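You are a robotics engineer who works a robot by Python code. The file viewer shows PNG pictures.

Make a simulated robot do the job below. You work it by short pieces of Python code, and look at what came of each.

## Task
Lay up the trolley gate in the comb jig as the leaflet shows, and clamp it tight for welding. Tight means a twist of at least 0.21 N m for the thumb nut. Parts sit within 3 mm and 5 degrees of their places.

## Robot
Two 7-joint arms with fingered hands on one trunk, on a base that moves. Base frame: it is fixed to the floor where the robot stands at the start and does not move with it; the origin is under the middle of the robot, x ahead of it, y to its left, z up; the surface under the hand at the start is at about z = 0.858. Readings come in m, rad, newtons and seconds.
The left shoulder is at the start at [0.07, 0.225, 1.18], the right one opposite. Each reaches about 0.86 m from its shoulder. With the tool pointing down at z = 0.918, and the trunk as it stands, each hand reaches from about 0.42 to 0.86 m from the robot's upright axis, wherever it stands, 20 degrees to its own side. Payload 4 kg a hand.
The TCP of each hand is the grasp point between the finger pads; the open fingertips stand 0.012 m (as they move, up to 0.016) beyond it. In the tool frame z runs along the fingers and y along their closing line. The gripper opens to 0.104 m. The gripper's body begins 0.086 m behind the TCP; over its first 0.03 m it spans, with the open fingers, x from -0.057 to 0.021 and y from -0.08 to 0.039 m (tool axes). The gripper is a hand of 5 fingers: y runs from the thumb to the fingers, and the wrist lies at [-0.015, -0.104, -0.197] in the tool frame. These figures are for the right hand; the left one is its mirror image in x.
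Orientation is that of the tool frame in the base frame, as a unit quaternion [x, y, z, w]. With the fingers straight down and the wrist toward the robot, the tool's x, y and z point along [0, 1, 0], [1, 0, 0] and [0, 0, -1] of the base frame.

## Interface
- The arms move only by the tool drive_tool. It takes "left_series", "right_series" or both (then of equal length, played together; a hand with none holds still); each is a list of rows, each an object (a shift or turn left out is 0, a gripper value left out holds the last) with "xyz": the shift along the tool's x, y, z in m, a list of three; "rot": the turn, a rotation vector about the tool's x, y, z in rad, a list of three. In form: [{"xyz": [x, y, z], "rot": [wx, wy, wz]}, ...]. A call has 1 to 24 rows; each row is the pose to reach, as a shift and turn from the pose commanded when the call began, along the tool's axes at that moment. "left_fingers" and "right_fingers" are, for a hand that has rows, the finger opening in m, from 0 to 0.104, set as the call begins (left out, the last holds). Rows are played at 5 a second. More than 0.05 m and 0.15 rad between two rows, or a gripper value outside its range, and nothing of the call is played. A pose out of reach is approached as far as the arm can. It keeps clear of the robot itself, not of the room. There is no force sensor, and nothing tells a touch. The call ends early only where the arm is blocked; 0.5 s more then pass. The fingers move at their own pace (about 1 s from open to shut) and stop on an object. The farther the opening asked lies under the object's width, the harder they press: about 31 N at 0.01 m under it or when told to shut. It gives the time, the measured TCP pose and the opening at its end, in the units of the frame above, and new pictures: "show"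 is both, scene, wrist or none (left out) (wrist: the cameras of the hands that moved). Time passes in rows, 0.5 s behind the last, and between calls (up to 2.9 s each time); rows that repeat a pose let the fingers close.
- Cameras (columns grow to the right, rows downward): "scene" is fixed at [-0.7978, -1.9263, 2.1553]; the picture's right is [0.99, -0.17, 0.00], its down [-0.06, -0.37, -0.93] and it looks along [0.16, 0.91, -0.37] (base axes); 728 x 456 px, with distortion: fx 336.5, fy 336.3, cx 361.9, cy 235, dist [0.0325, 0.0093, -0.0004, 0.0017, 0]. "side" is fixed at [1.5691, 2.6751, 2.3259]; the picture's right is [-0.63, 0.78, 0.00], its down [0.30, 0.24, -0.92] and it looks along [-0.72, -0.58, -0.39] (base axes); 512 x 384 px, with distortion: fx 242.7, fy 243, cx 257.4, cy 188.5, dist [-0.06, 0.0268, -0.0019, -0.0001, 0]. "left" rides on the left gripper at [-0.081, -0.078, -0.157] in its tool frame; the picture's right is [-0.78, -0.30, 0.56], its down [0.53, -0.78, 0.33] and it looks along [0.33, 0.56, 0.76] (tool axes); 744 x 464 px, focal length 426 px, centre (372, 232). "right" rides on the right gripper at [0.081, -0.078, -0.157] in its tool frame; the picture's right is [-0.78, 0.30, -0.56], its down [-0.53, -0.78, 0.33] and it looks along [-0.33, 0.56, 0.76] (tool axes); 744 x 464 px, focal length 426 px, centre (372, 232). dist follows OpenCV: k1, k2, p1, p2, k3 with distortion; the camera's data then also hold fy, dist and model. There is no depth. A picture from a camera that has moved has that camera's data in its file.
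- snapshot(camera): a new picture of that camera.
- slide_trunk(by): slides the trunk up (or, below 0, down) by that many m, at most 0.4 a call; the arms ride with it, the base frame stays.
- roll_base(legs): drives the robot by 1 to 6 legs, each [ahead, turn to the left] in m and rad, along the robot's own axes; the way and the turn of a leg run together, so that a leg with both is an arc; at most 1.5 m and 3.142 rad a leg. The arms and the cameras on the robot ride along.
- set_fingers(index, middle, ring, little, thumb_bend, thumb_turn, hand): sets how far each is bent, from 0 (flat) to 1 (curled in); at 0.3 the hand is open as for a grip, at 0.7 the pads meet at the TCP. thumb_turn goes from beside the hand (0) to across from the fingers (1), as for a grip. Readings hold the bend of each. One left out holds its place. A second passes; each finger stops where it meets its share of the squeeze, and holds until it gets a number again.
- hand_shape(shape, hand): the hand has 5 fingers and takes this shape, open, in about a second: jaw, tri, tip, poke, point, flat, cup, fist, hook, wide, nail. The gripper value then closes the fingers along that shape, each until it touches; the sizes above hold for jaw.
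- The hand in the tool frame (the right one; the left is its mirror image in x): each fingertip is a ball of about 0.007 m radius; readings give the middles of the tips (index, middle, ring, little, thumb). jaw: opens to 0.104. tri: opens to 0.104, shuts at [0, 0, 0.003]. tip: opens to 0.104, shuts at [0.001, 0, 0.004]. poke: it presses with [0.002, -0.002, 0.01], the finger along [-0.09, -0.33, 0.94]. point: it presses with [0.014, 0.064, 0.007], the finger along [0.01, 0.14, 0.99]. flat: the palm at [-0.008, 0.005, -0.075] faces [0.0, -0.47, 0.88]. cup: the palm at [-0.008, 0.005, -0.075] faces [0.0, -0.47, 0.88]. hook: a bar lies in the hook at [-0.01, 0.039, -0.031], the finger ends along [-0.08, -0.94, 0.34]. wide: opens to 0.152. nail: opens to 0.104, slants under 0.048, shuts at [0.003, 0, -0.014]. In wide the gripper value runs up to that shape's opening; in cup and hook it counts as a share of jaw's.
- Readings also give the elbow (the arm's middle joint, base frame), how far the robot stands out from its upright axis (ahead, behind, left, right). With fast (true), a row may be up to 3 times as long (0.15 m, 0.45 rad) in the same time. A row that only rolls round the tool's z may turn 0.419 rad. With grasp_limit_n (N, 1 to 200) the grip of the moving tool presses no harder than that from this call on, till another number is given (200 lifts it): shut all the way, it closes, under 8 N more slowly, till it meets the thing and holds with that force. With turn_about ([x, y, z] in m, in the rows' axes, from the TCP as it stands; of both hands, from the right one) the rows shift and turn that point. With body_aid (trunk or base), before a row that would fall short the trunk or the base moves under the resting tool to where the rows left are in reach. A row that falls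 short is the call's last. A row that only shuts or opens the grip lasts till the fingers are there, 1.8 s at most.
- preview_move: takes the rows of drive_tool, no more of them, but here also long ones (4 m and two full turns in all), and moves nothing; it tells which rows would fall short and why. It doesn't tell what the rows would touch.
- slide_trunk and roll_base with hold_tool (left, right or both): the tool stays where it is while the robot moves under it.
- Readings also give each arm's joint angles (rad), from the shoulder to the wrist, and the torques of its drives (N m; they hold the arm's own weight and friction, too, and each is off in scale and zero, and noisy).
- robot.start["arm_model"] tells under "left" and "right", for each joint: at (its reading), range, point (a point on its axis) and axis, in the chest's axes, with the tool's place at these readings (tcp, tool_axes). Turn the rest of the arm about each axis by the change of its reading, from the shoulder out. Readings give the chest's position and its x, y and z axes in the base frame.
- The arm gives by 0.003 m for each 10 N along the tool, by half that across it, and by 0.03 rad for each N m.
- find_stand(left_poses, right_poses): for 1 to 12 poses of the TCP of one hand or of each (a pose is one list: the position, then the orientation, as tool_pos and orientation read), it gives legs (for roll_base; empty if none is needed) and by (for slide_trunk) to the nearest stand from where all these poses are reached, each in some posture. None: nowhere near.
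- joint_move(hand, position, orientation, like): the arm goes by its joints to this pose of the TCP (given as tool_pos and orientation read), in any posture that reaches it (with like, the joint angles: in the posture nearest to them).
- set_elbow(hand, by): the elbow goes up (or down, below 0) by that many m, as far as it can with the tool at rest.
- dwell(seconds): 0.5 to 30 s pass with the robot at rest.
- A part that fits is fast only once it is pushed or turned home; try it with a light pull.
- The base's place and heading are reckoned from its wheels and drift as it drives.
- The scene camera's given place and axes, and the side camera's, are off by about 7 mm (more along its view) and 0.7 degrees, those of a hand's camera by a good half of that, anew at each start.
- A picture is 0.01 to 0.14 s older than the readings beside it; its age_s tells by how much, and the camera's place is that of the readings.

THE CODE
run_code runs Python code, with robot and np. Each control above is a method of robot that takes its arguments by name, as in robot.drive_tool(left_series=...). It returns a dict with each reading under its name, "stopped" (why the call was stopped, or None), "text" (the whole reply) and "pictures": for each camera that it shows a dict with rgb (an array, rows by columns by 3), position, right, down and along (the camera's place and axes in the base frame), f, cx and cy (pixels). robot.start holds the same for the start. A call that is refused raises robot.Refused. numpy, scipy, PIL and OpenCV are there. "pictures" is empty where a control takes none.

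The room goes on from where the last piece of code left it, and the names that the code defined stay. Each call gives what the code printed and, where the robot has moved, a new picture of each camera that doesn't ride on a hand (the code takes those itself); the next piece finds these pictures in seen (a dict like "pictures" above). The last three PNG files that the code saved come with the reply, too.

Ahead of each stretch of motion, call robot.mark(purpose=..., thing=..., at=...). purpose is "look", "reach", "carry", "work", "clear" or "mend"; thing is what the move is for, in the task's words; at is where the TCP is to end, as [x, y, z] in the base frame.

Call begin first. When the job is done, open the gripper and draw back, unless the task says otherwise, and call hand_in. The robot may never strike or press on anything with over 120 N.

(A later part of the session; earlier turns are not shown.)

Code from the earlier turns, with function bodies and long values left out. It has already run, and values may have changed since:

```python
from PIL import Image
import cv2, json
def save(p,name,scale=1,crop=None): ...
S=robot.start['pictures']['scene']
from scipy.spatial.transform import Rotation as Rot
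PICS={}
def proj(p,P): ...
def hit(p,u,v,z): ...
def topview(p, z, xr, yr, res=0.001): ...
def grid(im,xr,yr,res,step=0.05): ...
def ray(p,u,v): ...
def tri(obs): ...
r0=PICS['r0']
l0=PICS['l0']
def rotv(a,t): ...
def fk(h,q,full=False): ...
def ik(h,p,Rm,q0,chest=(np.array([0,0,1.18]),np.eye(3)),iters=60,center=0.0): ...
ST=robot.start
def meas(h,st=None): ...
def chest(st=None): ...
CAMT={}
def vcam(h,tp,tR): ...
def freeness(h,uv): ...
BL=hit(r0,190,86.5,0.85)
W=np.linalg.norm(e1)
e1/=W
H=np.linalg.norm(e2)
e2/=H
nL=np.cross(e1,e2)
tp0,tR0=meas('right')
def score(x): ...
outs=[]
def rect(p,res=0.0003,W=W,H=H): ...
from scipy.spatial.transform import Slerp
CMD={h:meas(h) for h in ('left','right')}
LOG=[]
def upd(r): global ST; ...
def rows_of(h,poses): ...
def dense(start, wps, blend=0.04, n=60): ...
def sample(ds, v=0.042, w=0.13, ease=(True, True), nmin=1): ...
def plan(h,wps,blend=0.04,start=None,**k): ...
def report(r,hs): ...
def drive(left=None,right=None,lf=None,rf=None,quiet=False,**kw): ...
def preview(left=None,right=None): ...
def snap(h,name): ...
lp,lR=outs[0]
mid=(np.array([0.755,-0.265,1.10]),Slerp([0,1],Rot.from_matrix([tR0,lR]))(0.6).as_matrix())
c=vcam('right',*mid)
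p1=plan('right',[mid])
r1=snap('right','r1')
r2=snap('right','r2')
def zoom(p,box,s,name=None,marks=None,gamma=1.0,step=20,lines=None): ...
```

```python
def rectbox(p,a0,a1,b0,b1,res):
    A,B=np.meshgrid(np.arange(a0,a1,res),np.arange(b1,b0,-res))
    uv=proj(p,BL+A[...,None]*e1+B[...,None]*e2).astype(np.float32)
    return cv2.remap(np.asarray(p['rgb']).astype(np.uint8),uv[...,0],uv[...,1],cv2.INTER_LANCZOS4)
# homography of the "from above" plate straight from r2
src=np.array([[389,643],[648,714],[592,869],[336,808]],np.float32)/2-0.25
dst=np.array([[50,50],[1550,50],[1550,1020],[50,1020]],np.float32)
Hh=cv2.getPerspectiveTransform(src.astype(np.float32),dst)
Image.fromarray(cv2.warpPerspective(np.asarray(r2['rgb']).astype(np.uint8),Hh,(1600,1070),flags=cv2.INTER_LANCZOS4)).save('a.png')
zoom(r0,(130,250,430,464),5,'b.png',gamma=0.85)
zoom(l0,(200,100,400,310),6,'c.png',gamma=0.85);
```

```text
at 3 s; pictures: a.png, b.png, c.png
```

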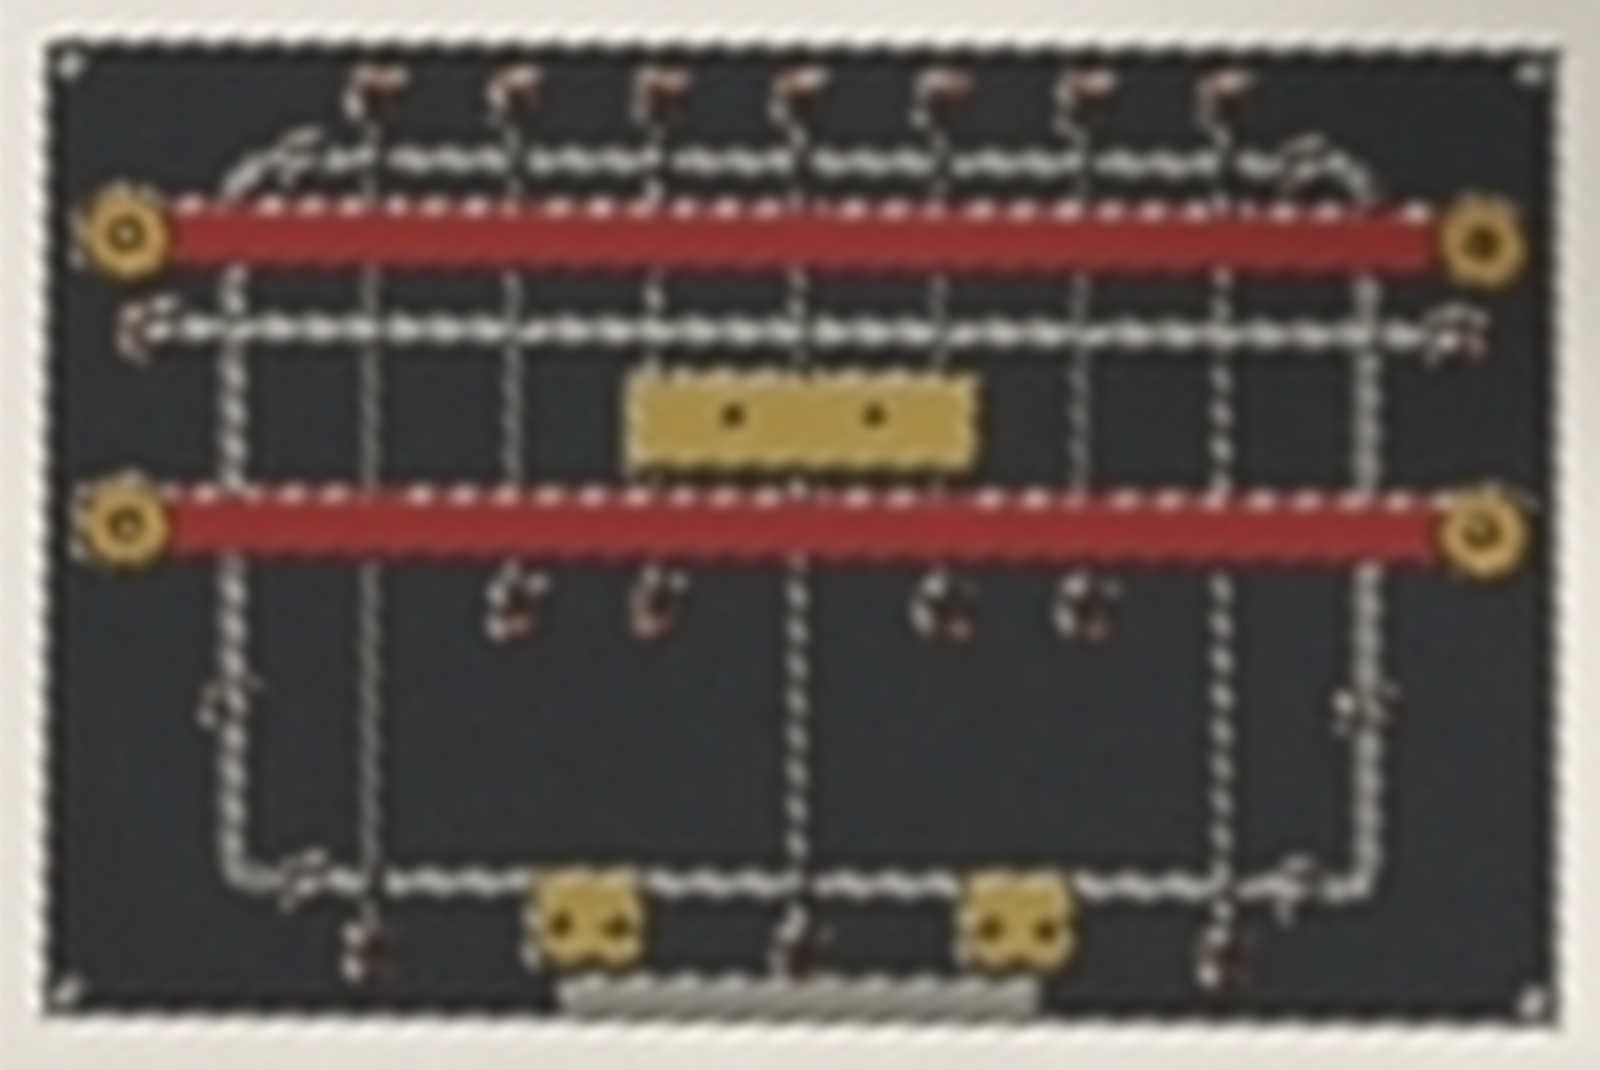

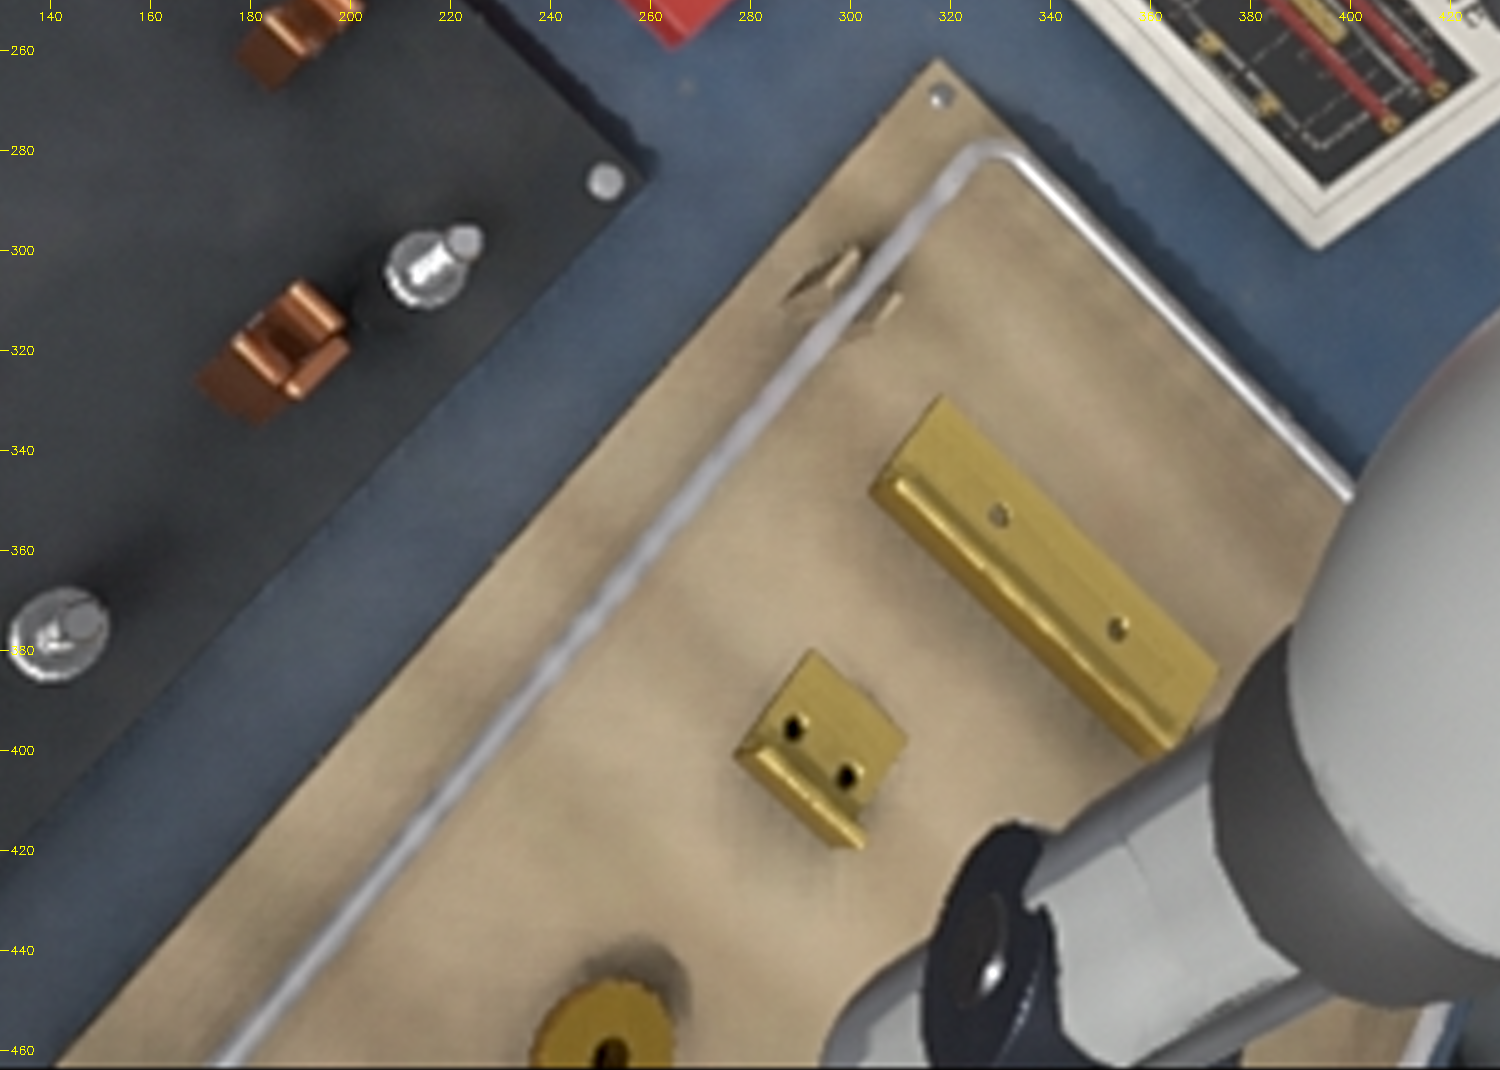

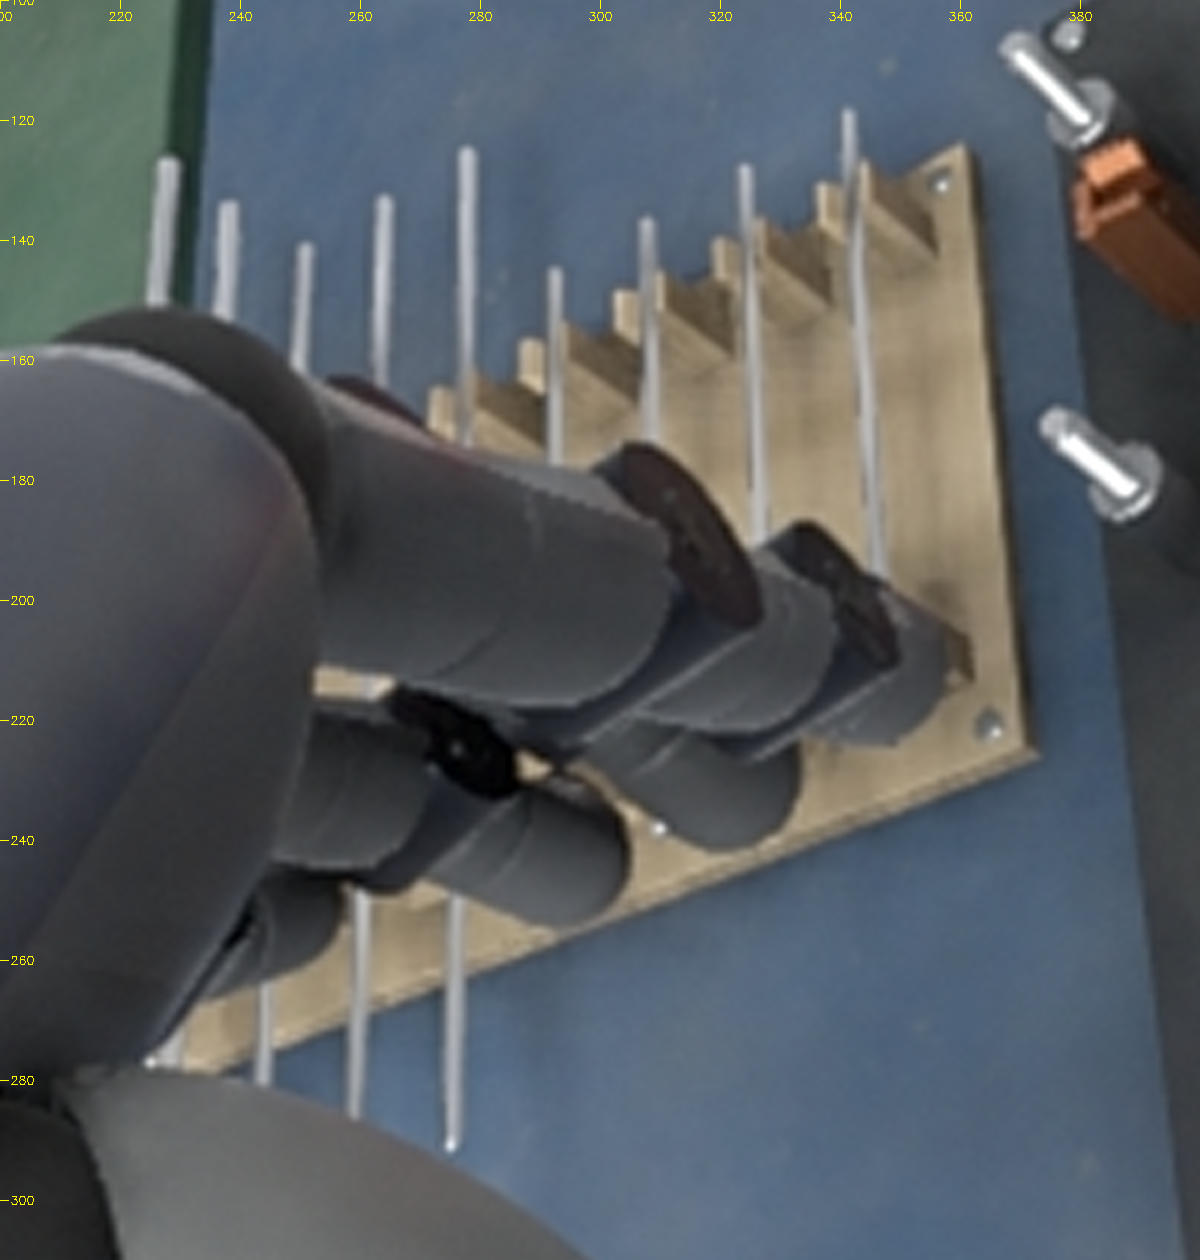

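```python
# generic bundle adjustment: model points depend on named parameters
OBS=[]   # (pic, pointfun name, u, v, sigma)
PAR={}; SIG={}; PRI={}
def par(n,v,s): PAR[n]=v; PRI[n]=v; SIG[n]=s
for h in 'lr':
    for i in range(3): par(f'{h}t{i}',0.,0.0025); par(f'{h}r{i}',0.,0.0045)
par('jz',0.868,0.01)
def addstand(s,x,y,a,sg=0.03): par(f'jx{s}',x,sg); par(f'jy{s}',y,sg); par(f'ja{s}',a,sg*2)
addstand(0,0.645,0.08,-0.26)
for n in ('l0','r0','r1','r2'): PICS[n]['stand']=0
def Rz(a): return np.array([[np.cos(a),-np.sin(a),0],[np.sin(a),np.cos(a),0],[0,0,1.]])
def J2B(s,P=None):
    P=P or PAR
    return np.array([P[f'jx{s}'],P[f'jy{s}'],P['jz']]),Rz(P[f'ja{s}'])
def camB(n,P=None):
    P=P or PAR; p=PICS[n]; h=p['hand'][0]
    M=np.stack([p['right'],p['down'],p['along']],1)
    c=p['position']+M@np.array([P[f'{h}t{i}'] for i in range(3)])
    M=M@Rot.from_rotvec([P[f'{h}r{i}'] for i in range(3)]).as_matrix()
    if f'{n}_t0' in P:
        c=c+np.array([P[f'{n}_t{i}'] for i in range(3)])
        dR=Rot.from_rotvec([P[f'{n}_r{i}'] for i in range(3)]).as_matrix()
        tp=np.array(p['st'][p['hand']+'_tool_pos']); c=tp+dR@(c-tp); M=dR@M
    return c,M
def camJ(n,P=None):
    c,M=camB(n,P); o,Rj=J2B(PICS[n]['stand'],P)
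    c=Rj.T@(c-o); M=Rj.T@M; p=PICS[n]
    return dict(position=c,right=M[:,0],down=M[:,1],along=M[:,2],f=p['f'],cx=p['cx']+CO,cy=p['cy']+CO,rgb=p['rgb'])
CO=-0.5
def picnoise(n,st=0.0004,sr=0.002):
    if f'{n}_t0' not in PAR:
        for i in range(3): par(f'{n}_t{i}',0.,st); par(f'{n}_r{i}',0.,sr)
PT={}
def free(name,X,s=0.02):
    for i in range(3): par(f'{name}.{i}',float(X[i]),s if np.isscalar(s) else s[i])
    PT[name]=lambda P,name=name:(P[name+'.0'],P[name+'.1'],P[name+'.2'])
par('scx',0.148,0.01); par('scy',0.232,0.01); par('scz',0.002,0.001)
par('sty',0.215,0.01); par('sxb',0.095,0.01); par('sxf',0.003,0.01); par('stz',0.065,0.02); par('coz',0.035,0.02)
par('piy',0.0225,0.005); par('pix',0.04,0.01); par('piz',0.045,0.02)
par('hx',-0.125,0.01); par('hy',0.0675,0.01); par('hd',0.009,0.003); par('hz',0.035,0.02)
for sn,sy in (('L',1),('R',-1)):
    for fn,sx in (('B',1),('F',-1)):
        PT['scr'+fn+sn]=lambda P,sx=sx,sy=sy:(sx*P['scx'],sy*P['scy'],P['scz'])
        k='sxb' if sx>0 else 'sxf'
        PT['stud'+fn+sn]=lambda P,k=k,sy=sy:(P[k],sy*P['sty'],P['stz'])
        PT['col'+fn+sn]=lambda P,k=k,sy=sy:(P[k],sy*P['sty'],P['coz'])
    PT['pin'+sn]=lambda P,sy=sy:(P['pix'],sy*P['piy'],P['piz'])
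    PT['pinb'+sn]=lambda P,sy=sy:(P['pix'],sy*P['piy'],0.)
    PT['hp'+sn+'o']=lambda P,sy=sy:(P['hx'],sy*(P['hy']+P['hd']),P['hz'])
    PT['hp'+sn+'i']=lambda P,sy=sy:(P['hx'],sy*(P['hy']-P['hd']),P['hz'])
def obs(n,d,s=0.5):
    picnoise(n)
    for k,uv in d.items():
        OBS[:]=[o for o in OBS if not(o[0]==n and o[1]==k)]
        OBS.append((n,k,uv[0],uv[1],uv[2] if len(uv)>2 else s))
obs('l0',dict(scrBL=(378,105.7),scrFL=(403.7,315.6),studBL=(369.6,107.3),colBL=(379.7,118.6),studFL=(376,170.2),colFL=(387,180.2),pinL=(539.8,77),pinbL=(548.3,99.5,1),pinR=(586.8,55),pinbR=(592.3,80,1),hpLo=(529.7,245.3),hpLi=(550,239.3),hpRi=(708.3,192.5),hpRo=(736.5,183.7)))
obs('r0',dict(scrBR=(251,286.3),studBR=(223,298.2),colBR=(215,304),studFR=(146.5,374),colFR=(141.7,376.7),pinR=(13.7,200.5),pinbR=(16,216,1)))
EXTRA=[]
def solve(verbose=True,only=None):
    names=[n for n in PAR if only is None or only(n)]
    x0=np.array([(PAR[n]-PRI[n])/SIG[n] for n in names])
    pr=np.array([PRI[n] for n in names]); sg=np.array([SIG[n] for n in names])
    by={}
    for o in OBS: by.setdefault(o[0],[]).append(o)
    def mk(x):
        P=dict(PAR); P.update(zip(names,pr+sg*x)); return P
    def rpic(n,P):
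        os_=by[n]; c=camJ(n,P)
        X=np.array([PT[o[1]](P) for o in os_]); A=np.array([o[2:] for o in os_])
        return ((proj(c,X)-A[:,:2])/A[:,2:]).ravel()
    class Spy(dict):
        def __getitem__(s,k): s.used.add(k); return dict.__getitem__(s,k)
    blocks=[(lambda P,n=n:rpic(n,P)) for n in by]+list(EXTRA)
    idx={n:i for i,n in enumerate(names)}; deps=[]
    for b in blocks:
        sp=Spy(PAR); sp.used=set(); b(sp); deps.append([k for k in sp.used if k in idx])
    x=x0
    for it in range(8):
        P=mk(x); A=np.eye(len(x)); g=x.copy()
        for b,dp in zip(blocks,deps):
            if not dp: continue
            r=np.asarray(b(P)); Jb=np.zeros((len(r),len(dp)))
            for j,k in enumerate(dp):
                old=P[k]; P[k]=old+1e-7; Jb[:,j]=(np.asarray(b(P))-r)/1e-7*SIG[k]; P[k]=old
            w=1/np.sqrt(1+(r/2.5)**2) if it>1 else np.ones(len(r))
            ii=[idx[k] for k in dp]
            A[np.ix_(ii,ii)]+=Jb.T@(Jb*w[:,None]); g[ii]+=Jb.T@(r*w)
        dx=-np.linalg.solve(A,g); x=x+dx
        if it>2 and np.abs(dx).max()<3e-3: break
    PAR.update(mk(x)); C=np.linalg.inv(A)
    global SD; SD={n:np.sqrt(C[i,i])*SIG[n] for i,n in enumerate(names)}
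    if verbose:
        for n in by:
            r=rpic(n,PAR).reshape(-1,2)
            bad=[(o[1],(rr*o[4]).round(1).tolist()) for o,rr in zip(by[n],r) if np.linalg.norm(rr)>2.5]
            if verbose is True or n in verbose: print(n,'n',len(r),'rms',np.sqrt((r**2).mean()).round(2),bad[:8])
def show(*ks):
    print(', '.join(f'{k}={PAR[k]*1000:.1f}±{SD.get(k,0)*1000:.1f}' for k in ks))
solve()
MAIN=['jx0','jy0','ja0','jz','scx','scy','sty','sxb','sxf','stz','coz','pix','piy','piz','hx','hy','hd','hz']
CAL=[f'{h}{k}{i}' for h in 'lr' for k in 'tr' for i in range(3)]
show(*MAIN); show(*CAL)
```

```text
l0 n 14 rms 0.49 []
r0 n 7 rms 0.57 []
jx0=633.2±3.1, jy0=74.2±2.3, ja0=-265.2±3.8, jz=867.2±5.3, scx=154.3±1.7, scy=232.4±2.6, sty=215.4±2.3, sxb=99.3±1.3, sxf=3.6±0.8, stz=59.3±1.6, coz=33.2±1.6, pix=41.2±1.0, piy=22.6±0.4, piz=39.5±1.2, hx=-129.8±4.4, hy=68.0±2.0, hd=8.9±0.3, hz=35.2±10.8
lt0=2.5±2.1, lt1=0.3±2.3, lt2=0.7±2.0, lr0=0.2±3.7, lr1=6.6±3.3, lr2=0.5±3.5, rt0=0.1±2.3, rt1=-2.0±2.1, rt2=-1.7±2.0, rr0=4.3±3.9, rr1=1.0±4.0, rr2=0.9±3.6
at 3 s; pictures: none, as the robot has not moved
```

```python
def gray(im): return cv2.cvtColor(np.asarray(im).astype(np.uint8),cv2.COLOR_RGB2GRAY).astype(np.float32)
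res_=0.0005
def leaf_uv(p,ij): # ij = (col,row) in rect image
    return proj(p,BL+(-0.01+ij[...,0:1]*res_)*e1+(H+0.01-ij[...,1:2]*res_)*e2)
G={n:cv2.GaussianBlur(gray(rect(PICS[n],res_)),(0,0),1.5) for n in ('r0','r1','r2')}
def match(Ga,Gb,x,y,w=28,s=30):
    if y-w-s<0 or x-w-s<0 or y+w+s>=Ga.shape[0] or x+w+s>=Ga.shape[1]: return None
    t=Ga[y-w:y+w+1,x-w:x+w+1]; S_=Gb[y-w-s:y+w+s+1,x-w-s:x+w+s+1]
    c=cv2.matchTemplate(S_,t,cv2.TM_CCOEFF_NORMED); _,mx,_,(i,j)=cv2.minMaxLoc(c)
    if mx<0.9 or min(i,j)<1 or max(i,j)>2*s-1: return None
    dx=0.5*(c[j,i-1]-c[j,i+1])/(c[j,i-1]-2*c[j,i]+c[j,i+1]); dy=0.5*(c[j-1,i]-c[j+1,i])/(c[j-1,i]-2*c[j,i]+c[j+1,i])
    return np.array([x+i-s+dx,y+j-s+dy])
cs=cv2.goodFeaturesToTrack(cv2.GaussianBlur(G['r1'],(0,0),3),120,0.02,35,blockSize=21)[:,0].astype(int)
pairs={'r0':[],'r2':[]}
for x,y in cs:
    ua=leaf_uv(r1,np.array([x,y],float))
    if freeness('right',ua)<30: continue
    for n in pairs:
        m=match(G['r1'],G[n],x,y)
        if m is None: continue
        ub=leaf_uv(PICS[n],m)
        if freeness('right',ub)<30: continue
        pairs[n].append(np.r_[ua,ub])
for n in pairs: pairs[n]=np.array(pairs[n]); print(n,len(pairs[n]))
par('lf0',0.,0.02); par('lf1',0.,0.05); par('lf2',0.,0.05)
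for n in ('r1','r2'): picnoise(n)
def cam0(n,P):
    c,M=camB(n,P); p=PICS[n]
    return dict(position=c,right=M[:,0],down=M[:,1],along=M[:,2],f=p['f'],cx=p['cx']+CO,cy=p['cy']+CO,rgb=p['rgb'])
def rays(p,uv):
    uv=np.asarray(uv,float)
    return p['along']+p['right']*((uv[...,0:1]-p['cx'])/p['f'])+p['down']*((uv[...,1:2]-p['cy'])/p['f'])
def leafblock(P):
    nn=nL+e1*P['lf1']+e2*P['lf2']; o=BL+e1*W/2+e2*H/2+nL*P['lf0']
    a=cam0('r1',P); out=[]
    for n,pr in pairs.items():
        d=rays(a,pr[:,:2]); X=a['position']+d*(((o-a['position'])@nn)/(d@nn))[:,None]
        out.append(((proj(cam0(n,P),X)-pr[:,2:])/0.4).ravel())
    return np.concatenate(out)
EXTRA.append(leafblock); solve(); print('leaf rms',np.sqrt((leafblock(PAR)**2).mean()))
show(*MAIN); show(*CAL); show(*[f'{n}_{k}{i}' for n in ('r0','r1','r2') for k in 'tr' for i in range(3)])
def circ(c,X,r,n=40):
    d=X-c['position']; d/=np.linalg.norm(d); a=np.cross(d,[0.3,0.2,1]); a/=np.linalg.norm(a); b=np.cross(d,a)
    t=np.linspace(0,2*np.pi,n)[:,None]
    return proj(c,X+r*(a*np.cos(t)+b*np.sin(t)))
def tipcircles(n):
    p=PICS[n]; h=p['hand']; tp,tR=meas(h,p['st']); c=cam0(n,{k:v for k,v in PAR.items() if not k.startswith(n+'_')})
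    return [circ(c,tp+tR@np.array(t),0.007) for t in p['st'][h+'_fingertips']]
a=zoom(r2,(360,170,500,280),8,gamma=0.7,lines=tipcircles('r2')); b=zoom(l0,(244,170,384,280),8,gamma=0.7,lines=tipcircles('l0'))
Image.fromarray(a).save('a.png'); Image.fromarray(b).save('b.png')
```

```text
r0 51
r2 39
l0 n 14 rms 0.48 []
r0 n 7 rms 0.55 []
leaf rms 0.36331949023790744
jx0=633.9±2.6, jy0=73.9±2.0, ja0=-264.5±3.3, jz=866.6±5.0, scx=154.6±1.5, scy=232.8±2.4, sty=215.8±2.1, sxb=99.4±1.2, sxf=3.5±0.8, stz=59.4±1.6, coz=33.3±1.5, pix=41.1±1.0, piy=22.7±0.4, piz=39.6±1.2, hx=-129.8±4.4, hy=68.3±1.9, hd=8.9±0.3, hz=34.2±10.6
lt0=2.6±2.0, lt1=0.2±2.3, lt2=0.6±1.9, lr0=0.2±3.6, lr1=6.5±3.3, lr2=0.1±3.3, rt0=0.3±1.9, rt1=-2.1±1.7, rt2=-1.7±1.9, rr0=4.4±3.1, rr1=2.2±2.7, rr2=1.3±3.3
r0_t0=0.0±0.4, r0_t1=0.2±0.4, r0_t2=0.2±0.4, r0_r0=-0.6±1.6, r0_r1=-1.2±1.6, r0_r2=1.8±1.5, r1_t0=0.0±0.3, r1_t1=-0.4±0.3, r1_t2=-0.3±0.3, r1_r0=0.3±1.3, r1_r1=0.4±1.5, r1_r2=-1.3±1.3, r2_t0=0.0±0.4, r2_t1=0.2±0.4, r2_t2=0.2±0.4, r2_r0=0.9±1.6, r2_r1=-0.0±1.7, r2_r2=-0.1±1.5
at 3 s; pictures: a.png, b.png
```

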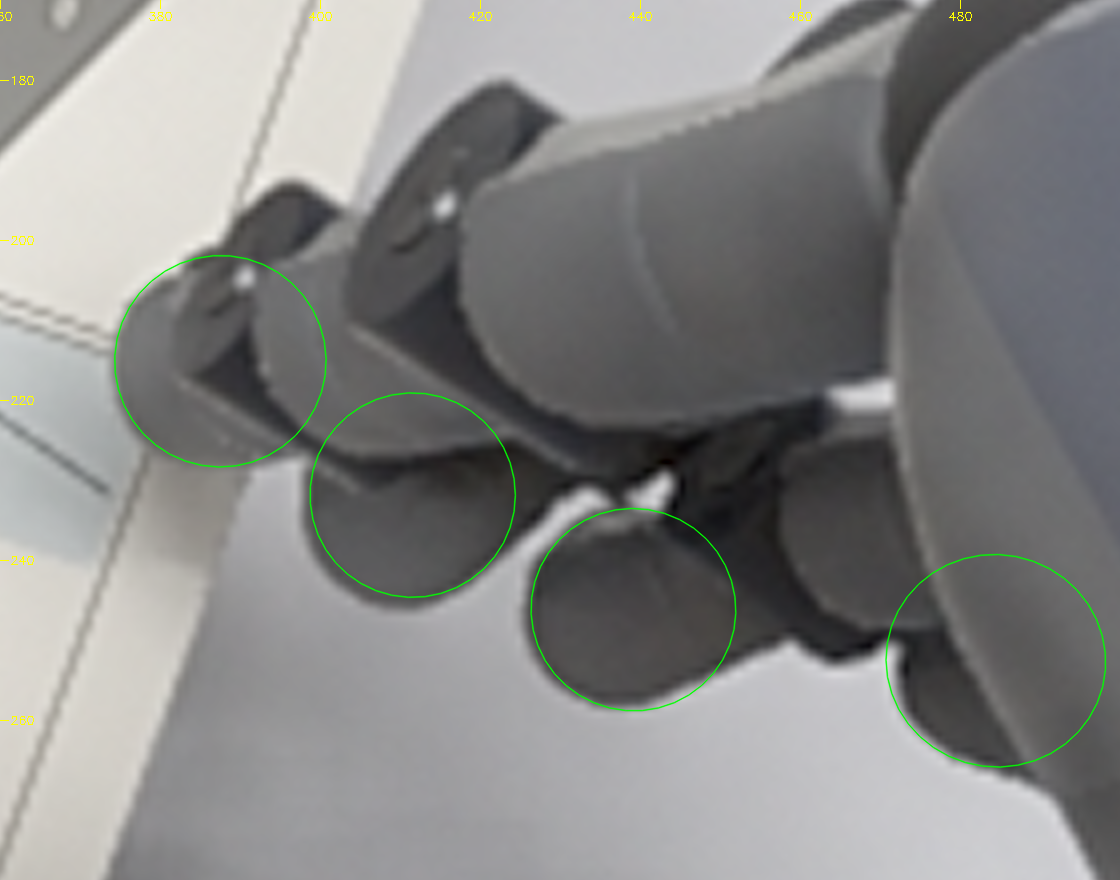

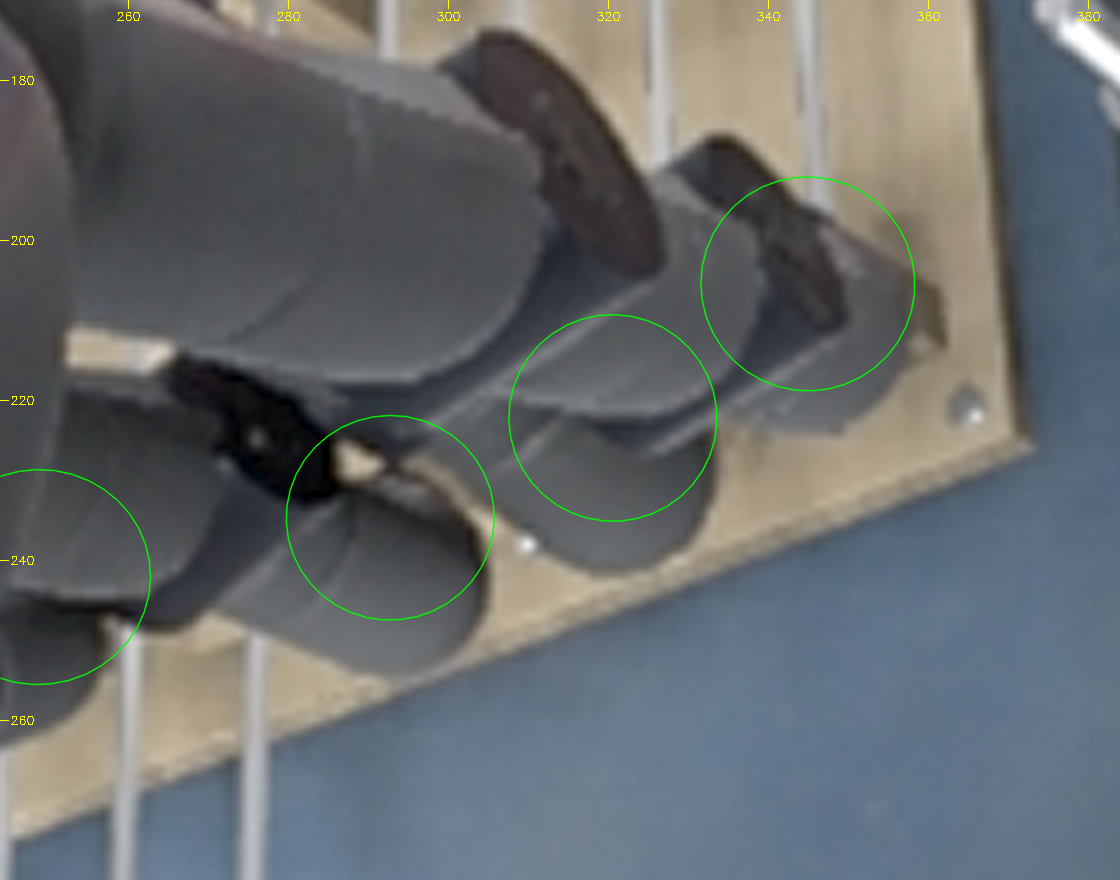

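```python
TIPOBS=[('r2',0,387.3,216.0),('r2',1,410.7,232.8),('r2',2,438.3,246.0),('l0',0,344.8,211.5),('l0',1,320.5,228.8),('l0',2,292.3,241.3)]
def camT(h,P=None):
    P=P or PAR; c,M=CAMT[h]; k=h[0]
    c=c+M@np.array([P[f'{k}t{i}'] for i in range(3)]); M=M@Rot.from_rotvec([P[f'{k}r{i}'] for i in range(3)]).as_matrix()
    return dict(position=c,right=M[:,0],down=M[:,1],along=M[:,2],f=425.7,cx=372+CO,cy=232+CO)
for n in ('l0','r0','r1','r2'):
    p=PICS[n]; tp,tR=meas(p['hand'],p['st']); print(n,tR.T@(p['position']-tp),(tR.T@p['along']),tR.T@p['right'])
def tipblock(P):
    return np.concatenate([(proj(camT(PICS[n]['hand'],P),np.array(PICS[n]['st'][PICS[n]['hand']+'_fingertips'][i]))-[u,v])/1.2 for n,i,u,v in TIPOBS])
EXTRA.append(tipblock); solve(); print(tipblock(PAR)); show(*MAIN); show(*CAL)
def hitJ(n,u,v,z):
    c=camJ(n); d=rays(c,np.array([u,v],float)); return c['position']+d*(z-c['position'][2])/d[2]
for z in (0.015,0.025,0.035): print(z,[hitJ('r0',u,v,z) for u,v in ((177,462),(250,370),(315,290),(340,287),(400,349),(413,460))])
print('board corner',hitJ('r0',317.5,261.5,-0.004),hitJ('r0',141,464,-0.004))
xr=(-0.3,0.4); yr=(-0.7,0.6)
a=topview(camJ('l0'),0.03,xr,yr); b=topview(camJ('r0'),0.0,xr,yr)
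m=np.zeros_like(a); m[:,:600]=a[:,:600]; m[:,600:]=np.where(b[:,600:].sum(2,keepdims=True)>0,b[:,600:],a[:,600:])
Image.fromarray(grid(m,xr,yr,0.001)).save('a.png')
# scene camera in jig axes
def fixedJ(p,s=0):
    o,Rj=J2B(s); q=dict(p); q['position']=Rj.T@(p['position']-o)
    for k in ('right','down','along'): q[k]=Rj.T@p[k]
    return q
def projd(p,X):
    d=X-p['position']; x=(d@p['right'])/(d@p['along']); y=(d@p['down'])/(d@p['along'])
    k1,k2,p1,p2,k3=p['dist']; r2_=x*x+y*y; f=1+k1*r2_+k2*r2_**2
    return np.stack([p['cx']+p['f']*(x*f+2*p1*x*y+p2*(r2_+2*x*x)),p['cy']+p['fy']*(y*f+p1*(r2_+2*y*y)+2*p2*x*y)],-1)
acc=np.mean([np.asarray(robot.snapshot(camera='scene')['pictures']['scene']['rgb'],float) for _ in range(4)],0)
SJ=fixedJ(S); SJ['rgb']=acc
zoom(SJ,(480,270,600,350),12,'b.png',gamma=0.8,step=10,marks=projd(SJ,np.array([PT[k](PAR) for k in ('scrFR','scrBR','studBR','studFR')]+[hitJ('r0',317.5,261.5,-0.004)])));
```

```text
l0 [-0.0819 -0.0799 -0.1575] [0.3361 0.5545 0.7613] [-0.7758 -0.2953  0.5576]
r0 [ 0.0798 -0.0778 -0.1576] [-0.3333  0.5553  0.762 ] [-0.7768  0.2962 -0.5558]
r1 [ 0.0819 -0.0779 -0.1591] [-0.333   0.5559  0.7616] [-0.7758  0.2976 -0.5564]
r2 [ 0.0823 -0.0785 -0.1577] [-0.3358  0.5564  0.76  ] [-0.7757  0.2945 -0.5582]
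l0 n 14 rms 0.48 []
r0 n 7 rms 0.52 []
[-0.5444 -0.355   0.1055 -0.373   0.2038  0.5964 -0.0344  0.256  -0.1108 -0.3191  0.1815 -0.3586]
jx0=633.9±2.0, jy0=73.1±0.9, ja0=-265.4±2.8, jz=872.1±3.5, scx=153.0±0.9, scy=230.2±1.5, sty=213.3±1.2, sxb=98.2±0.9, sxf=3.4±0.7, stz=58.7±1.5, coz=32.9±1.5, pix=40.5±0.9, piy=22.4±0.3, piz=39.3±1.1, hx=-128.5±4.2, hy=67.6±1.8, hd=8.8±0.3, hz=33.6±10.5
lt0=2.7±0.9, lt1=-2.8±0.9, lt2=1.1±1.7, lr0=1.6±3.5, lr1=6.3±3.1, lr2=0.7±3.1, rt0=-0.9±0.6, rt1=-3.0±0.7, rt2=-2.0±1.7, rr0=5.2±2.7, rr1=3.4±2.3, rr2=1.4±2.6
0.015 [array([-0.0281, -0.2941,  0.015 ]), array([ 0.0775, -0.2921,  0.015 ]), array([ 0.2038, -0.2913,  0.015 ]), array([ 0.2335, -0.3151,  0.015 ]), array([ 0.2326, -0.4375,  0.015 ]), array([ 0.1314, -0.531 ,  0.015 ])]
0.025 [array([-0.0287, -0.292 ,  0.025 ]), array([ 0.0746, -0.29  ,  0.025 ]), array([ 0.1983, -0.2892,  0.025 ]), array([ 0.2274, -0.3125,  0.025 ]), array([ 0.2265, -0.4324,  0.025 ]), array([ 0.1274, -0.5239,  0.025 ])]
0.035 [array([-0.0294, -0.2898,  0.035 ]), array([ 0.0718, -0.2879,  0.035 ]), array([ 0.1928, -0.2871,  0.035 ]), array([ 0.2213, -0.3099,  0.035 ]), array([ 0.2204, -0.4273,  0.035 ]), array([ 0.1234, -0.5168,  0.035 ])]
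board corner [ 0.248  -0.2725 -0.004 ] [-0.0458 -0.2725 -0.004 ]
at 3 s; pictures: a.png, b.png
```

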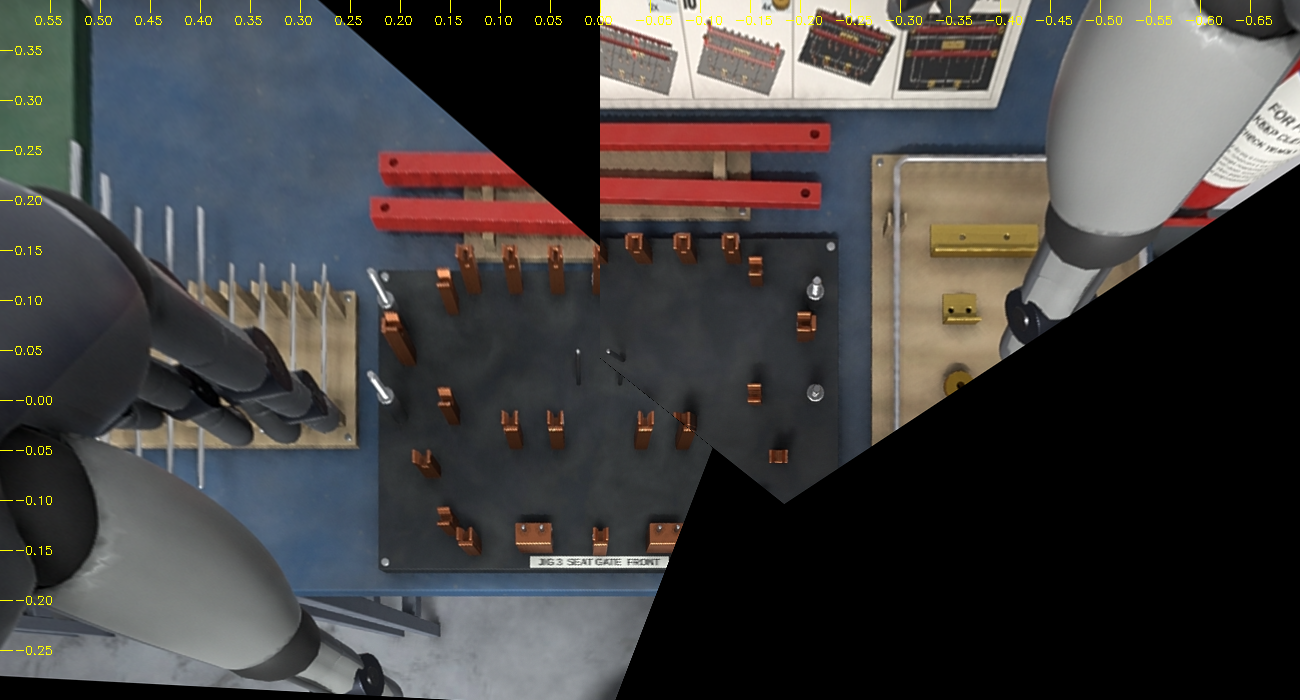

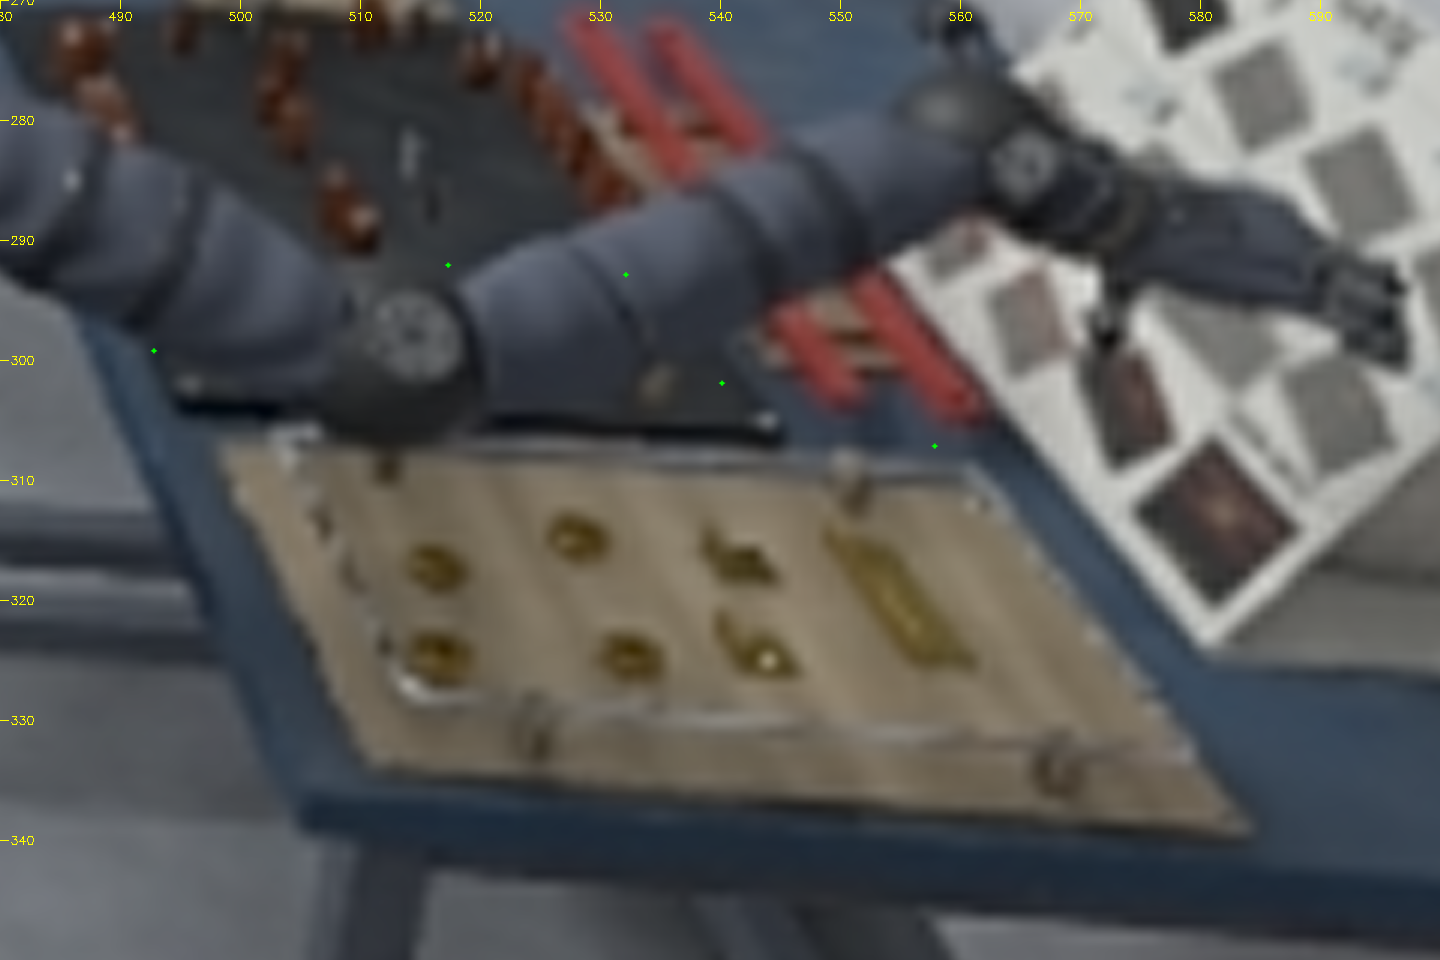

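```python
for h in ('right','left'):
    tp,tR=meas(h)
    for i in range(3):
        r=robot.snapshot(camera=h); p=r['pictures'][h]
        print(h,p['position'],p['along'],tR.T@(p['position']-tp),p['age_s'])
print(r.keys())
print(r2['position'],l0['position'])
pv=robot.preview_move(right_series=[dict(xyz=[0,0,0])]); print(pv.keys(),pv['text'])
for st in [robot.start]+LOG:
    for h in ('left','right'):
        p,Rm=fk(h,st[h+'_joint angles']); cp,cR=chest(st); mp,mR=meas(h,st)
        print(h,(cp+cR@p-mp)*1000,Rot.from_matrix(cR@Rm@mR.T).as_rotvec(),cp,st['robot x, y, heading'])
```

```text
right [ 0.6969 -0.299   1.1684] [ 0.7221 -0.3715 -0.5836] [ 0.0823 -0.0785 -0.1577] 0.023
right [ 0.6969 -0.299   1.1684] [ 0.7221 -0.3715 -0.5836] [ 0.0823 -0.0785 -0.1577] 0.023
right [ 0.6969 -0.299   1.1684] [ 0.7221 -0.3715 -0.5836] [ 0.0823 -0.0785 -0.1577] 0.023
left [0.3673 0.1614 1.2855] [ 0.5543  0.3361 -0.7614] [-0.082  -0.0799 -0.1575] 0.045
left [0.3673 0.1614 1.2855] [ 0.5543  0.3361 -0.7614] [-0.082  -0.0799 -0.1575] 0.045
left [0.3673 0.1614 1.2855] [ 0.5543  0.3361 -0.7614] [-0.082  -0.0799 -0.1575] 0.045
dict_keys(['stopped', 'text', 'taken', 'pictures'])
[ 0.6969 -0.299   1.1684] [0.3671 0.1614 1.2857]
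dict_keys(['stopped', 'text', 'every row is in reach', 'right fingertips at the last pose, as now bent (base frame)', 'pictures']) every row is in reach
right fingertips at the last pose, as now bent (base frame): [[0.866, -0.389, 1.052], [0.862, -0.405, 1.047], [0.856, -0.421, 1.045], [0.842, -0.437, 1.056], [0.762, -0.352, 1.011]]
left [-0.6522  0.6954  1.2521] [0.0001 0.001  0.0011] [0.0004 0.0011 1.1801] [-0.0029, -0.0027, 0.001]
right [-0.6007  0.9188  0.5222] [-0.0007 -0.0003 -0.0007] [0.0004 0.0011 1.1801] [-0.0029, -0.0027, 0.001]
left [-1.3492 -0.8933  0.1375] [0.0005 0.     0.0008] [-0.0006 -0.0003  1.1817] [-0.0029, -0.0027, 0.001]
right [-0.8449  0.0897 -0.6011] [0.0017 0.0009 0.0022] [-0.0006 -0.0003  1.1817] [-0.0029, -0.0027, 0.001]
left [-1.3706 -1.0772  0.2319] [0.0008 0.0004 0.0008] [-0.0002 -0.0006  1.1817] [-0.0029, -0.0027, 0.001]
right [-1.2538 -0.4249 -1.237 ] [-0.0001 -0.0012 -0.0034] [-0.0002 -0.0006  1.1817] [-0.0029, -0.0027, 0.001]
at 3 s; pictures: scene, side
```

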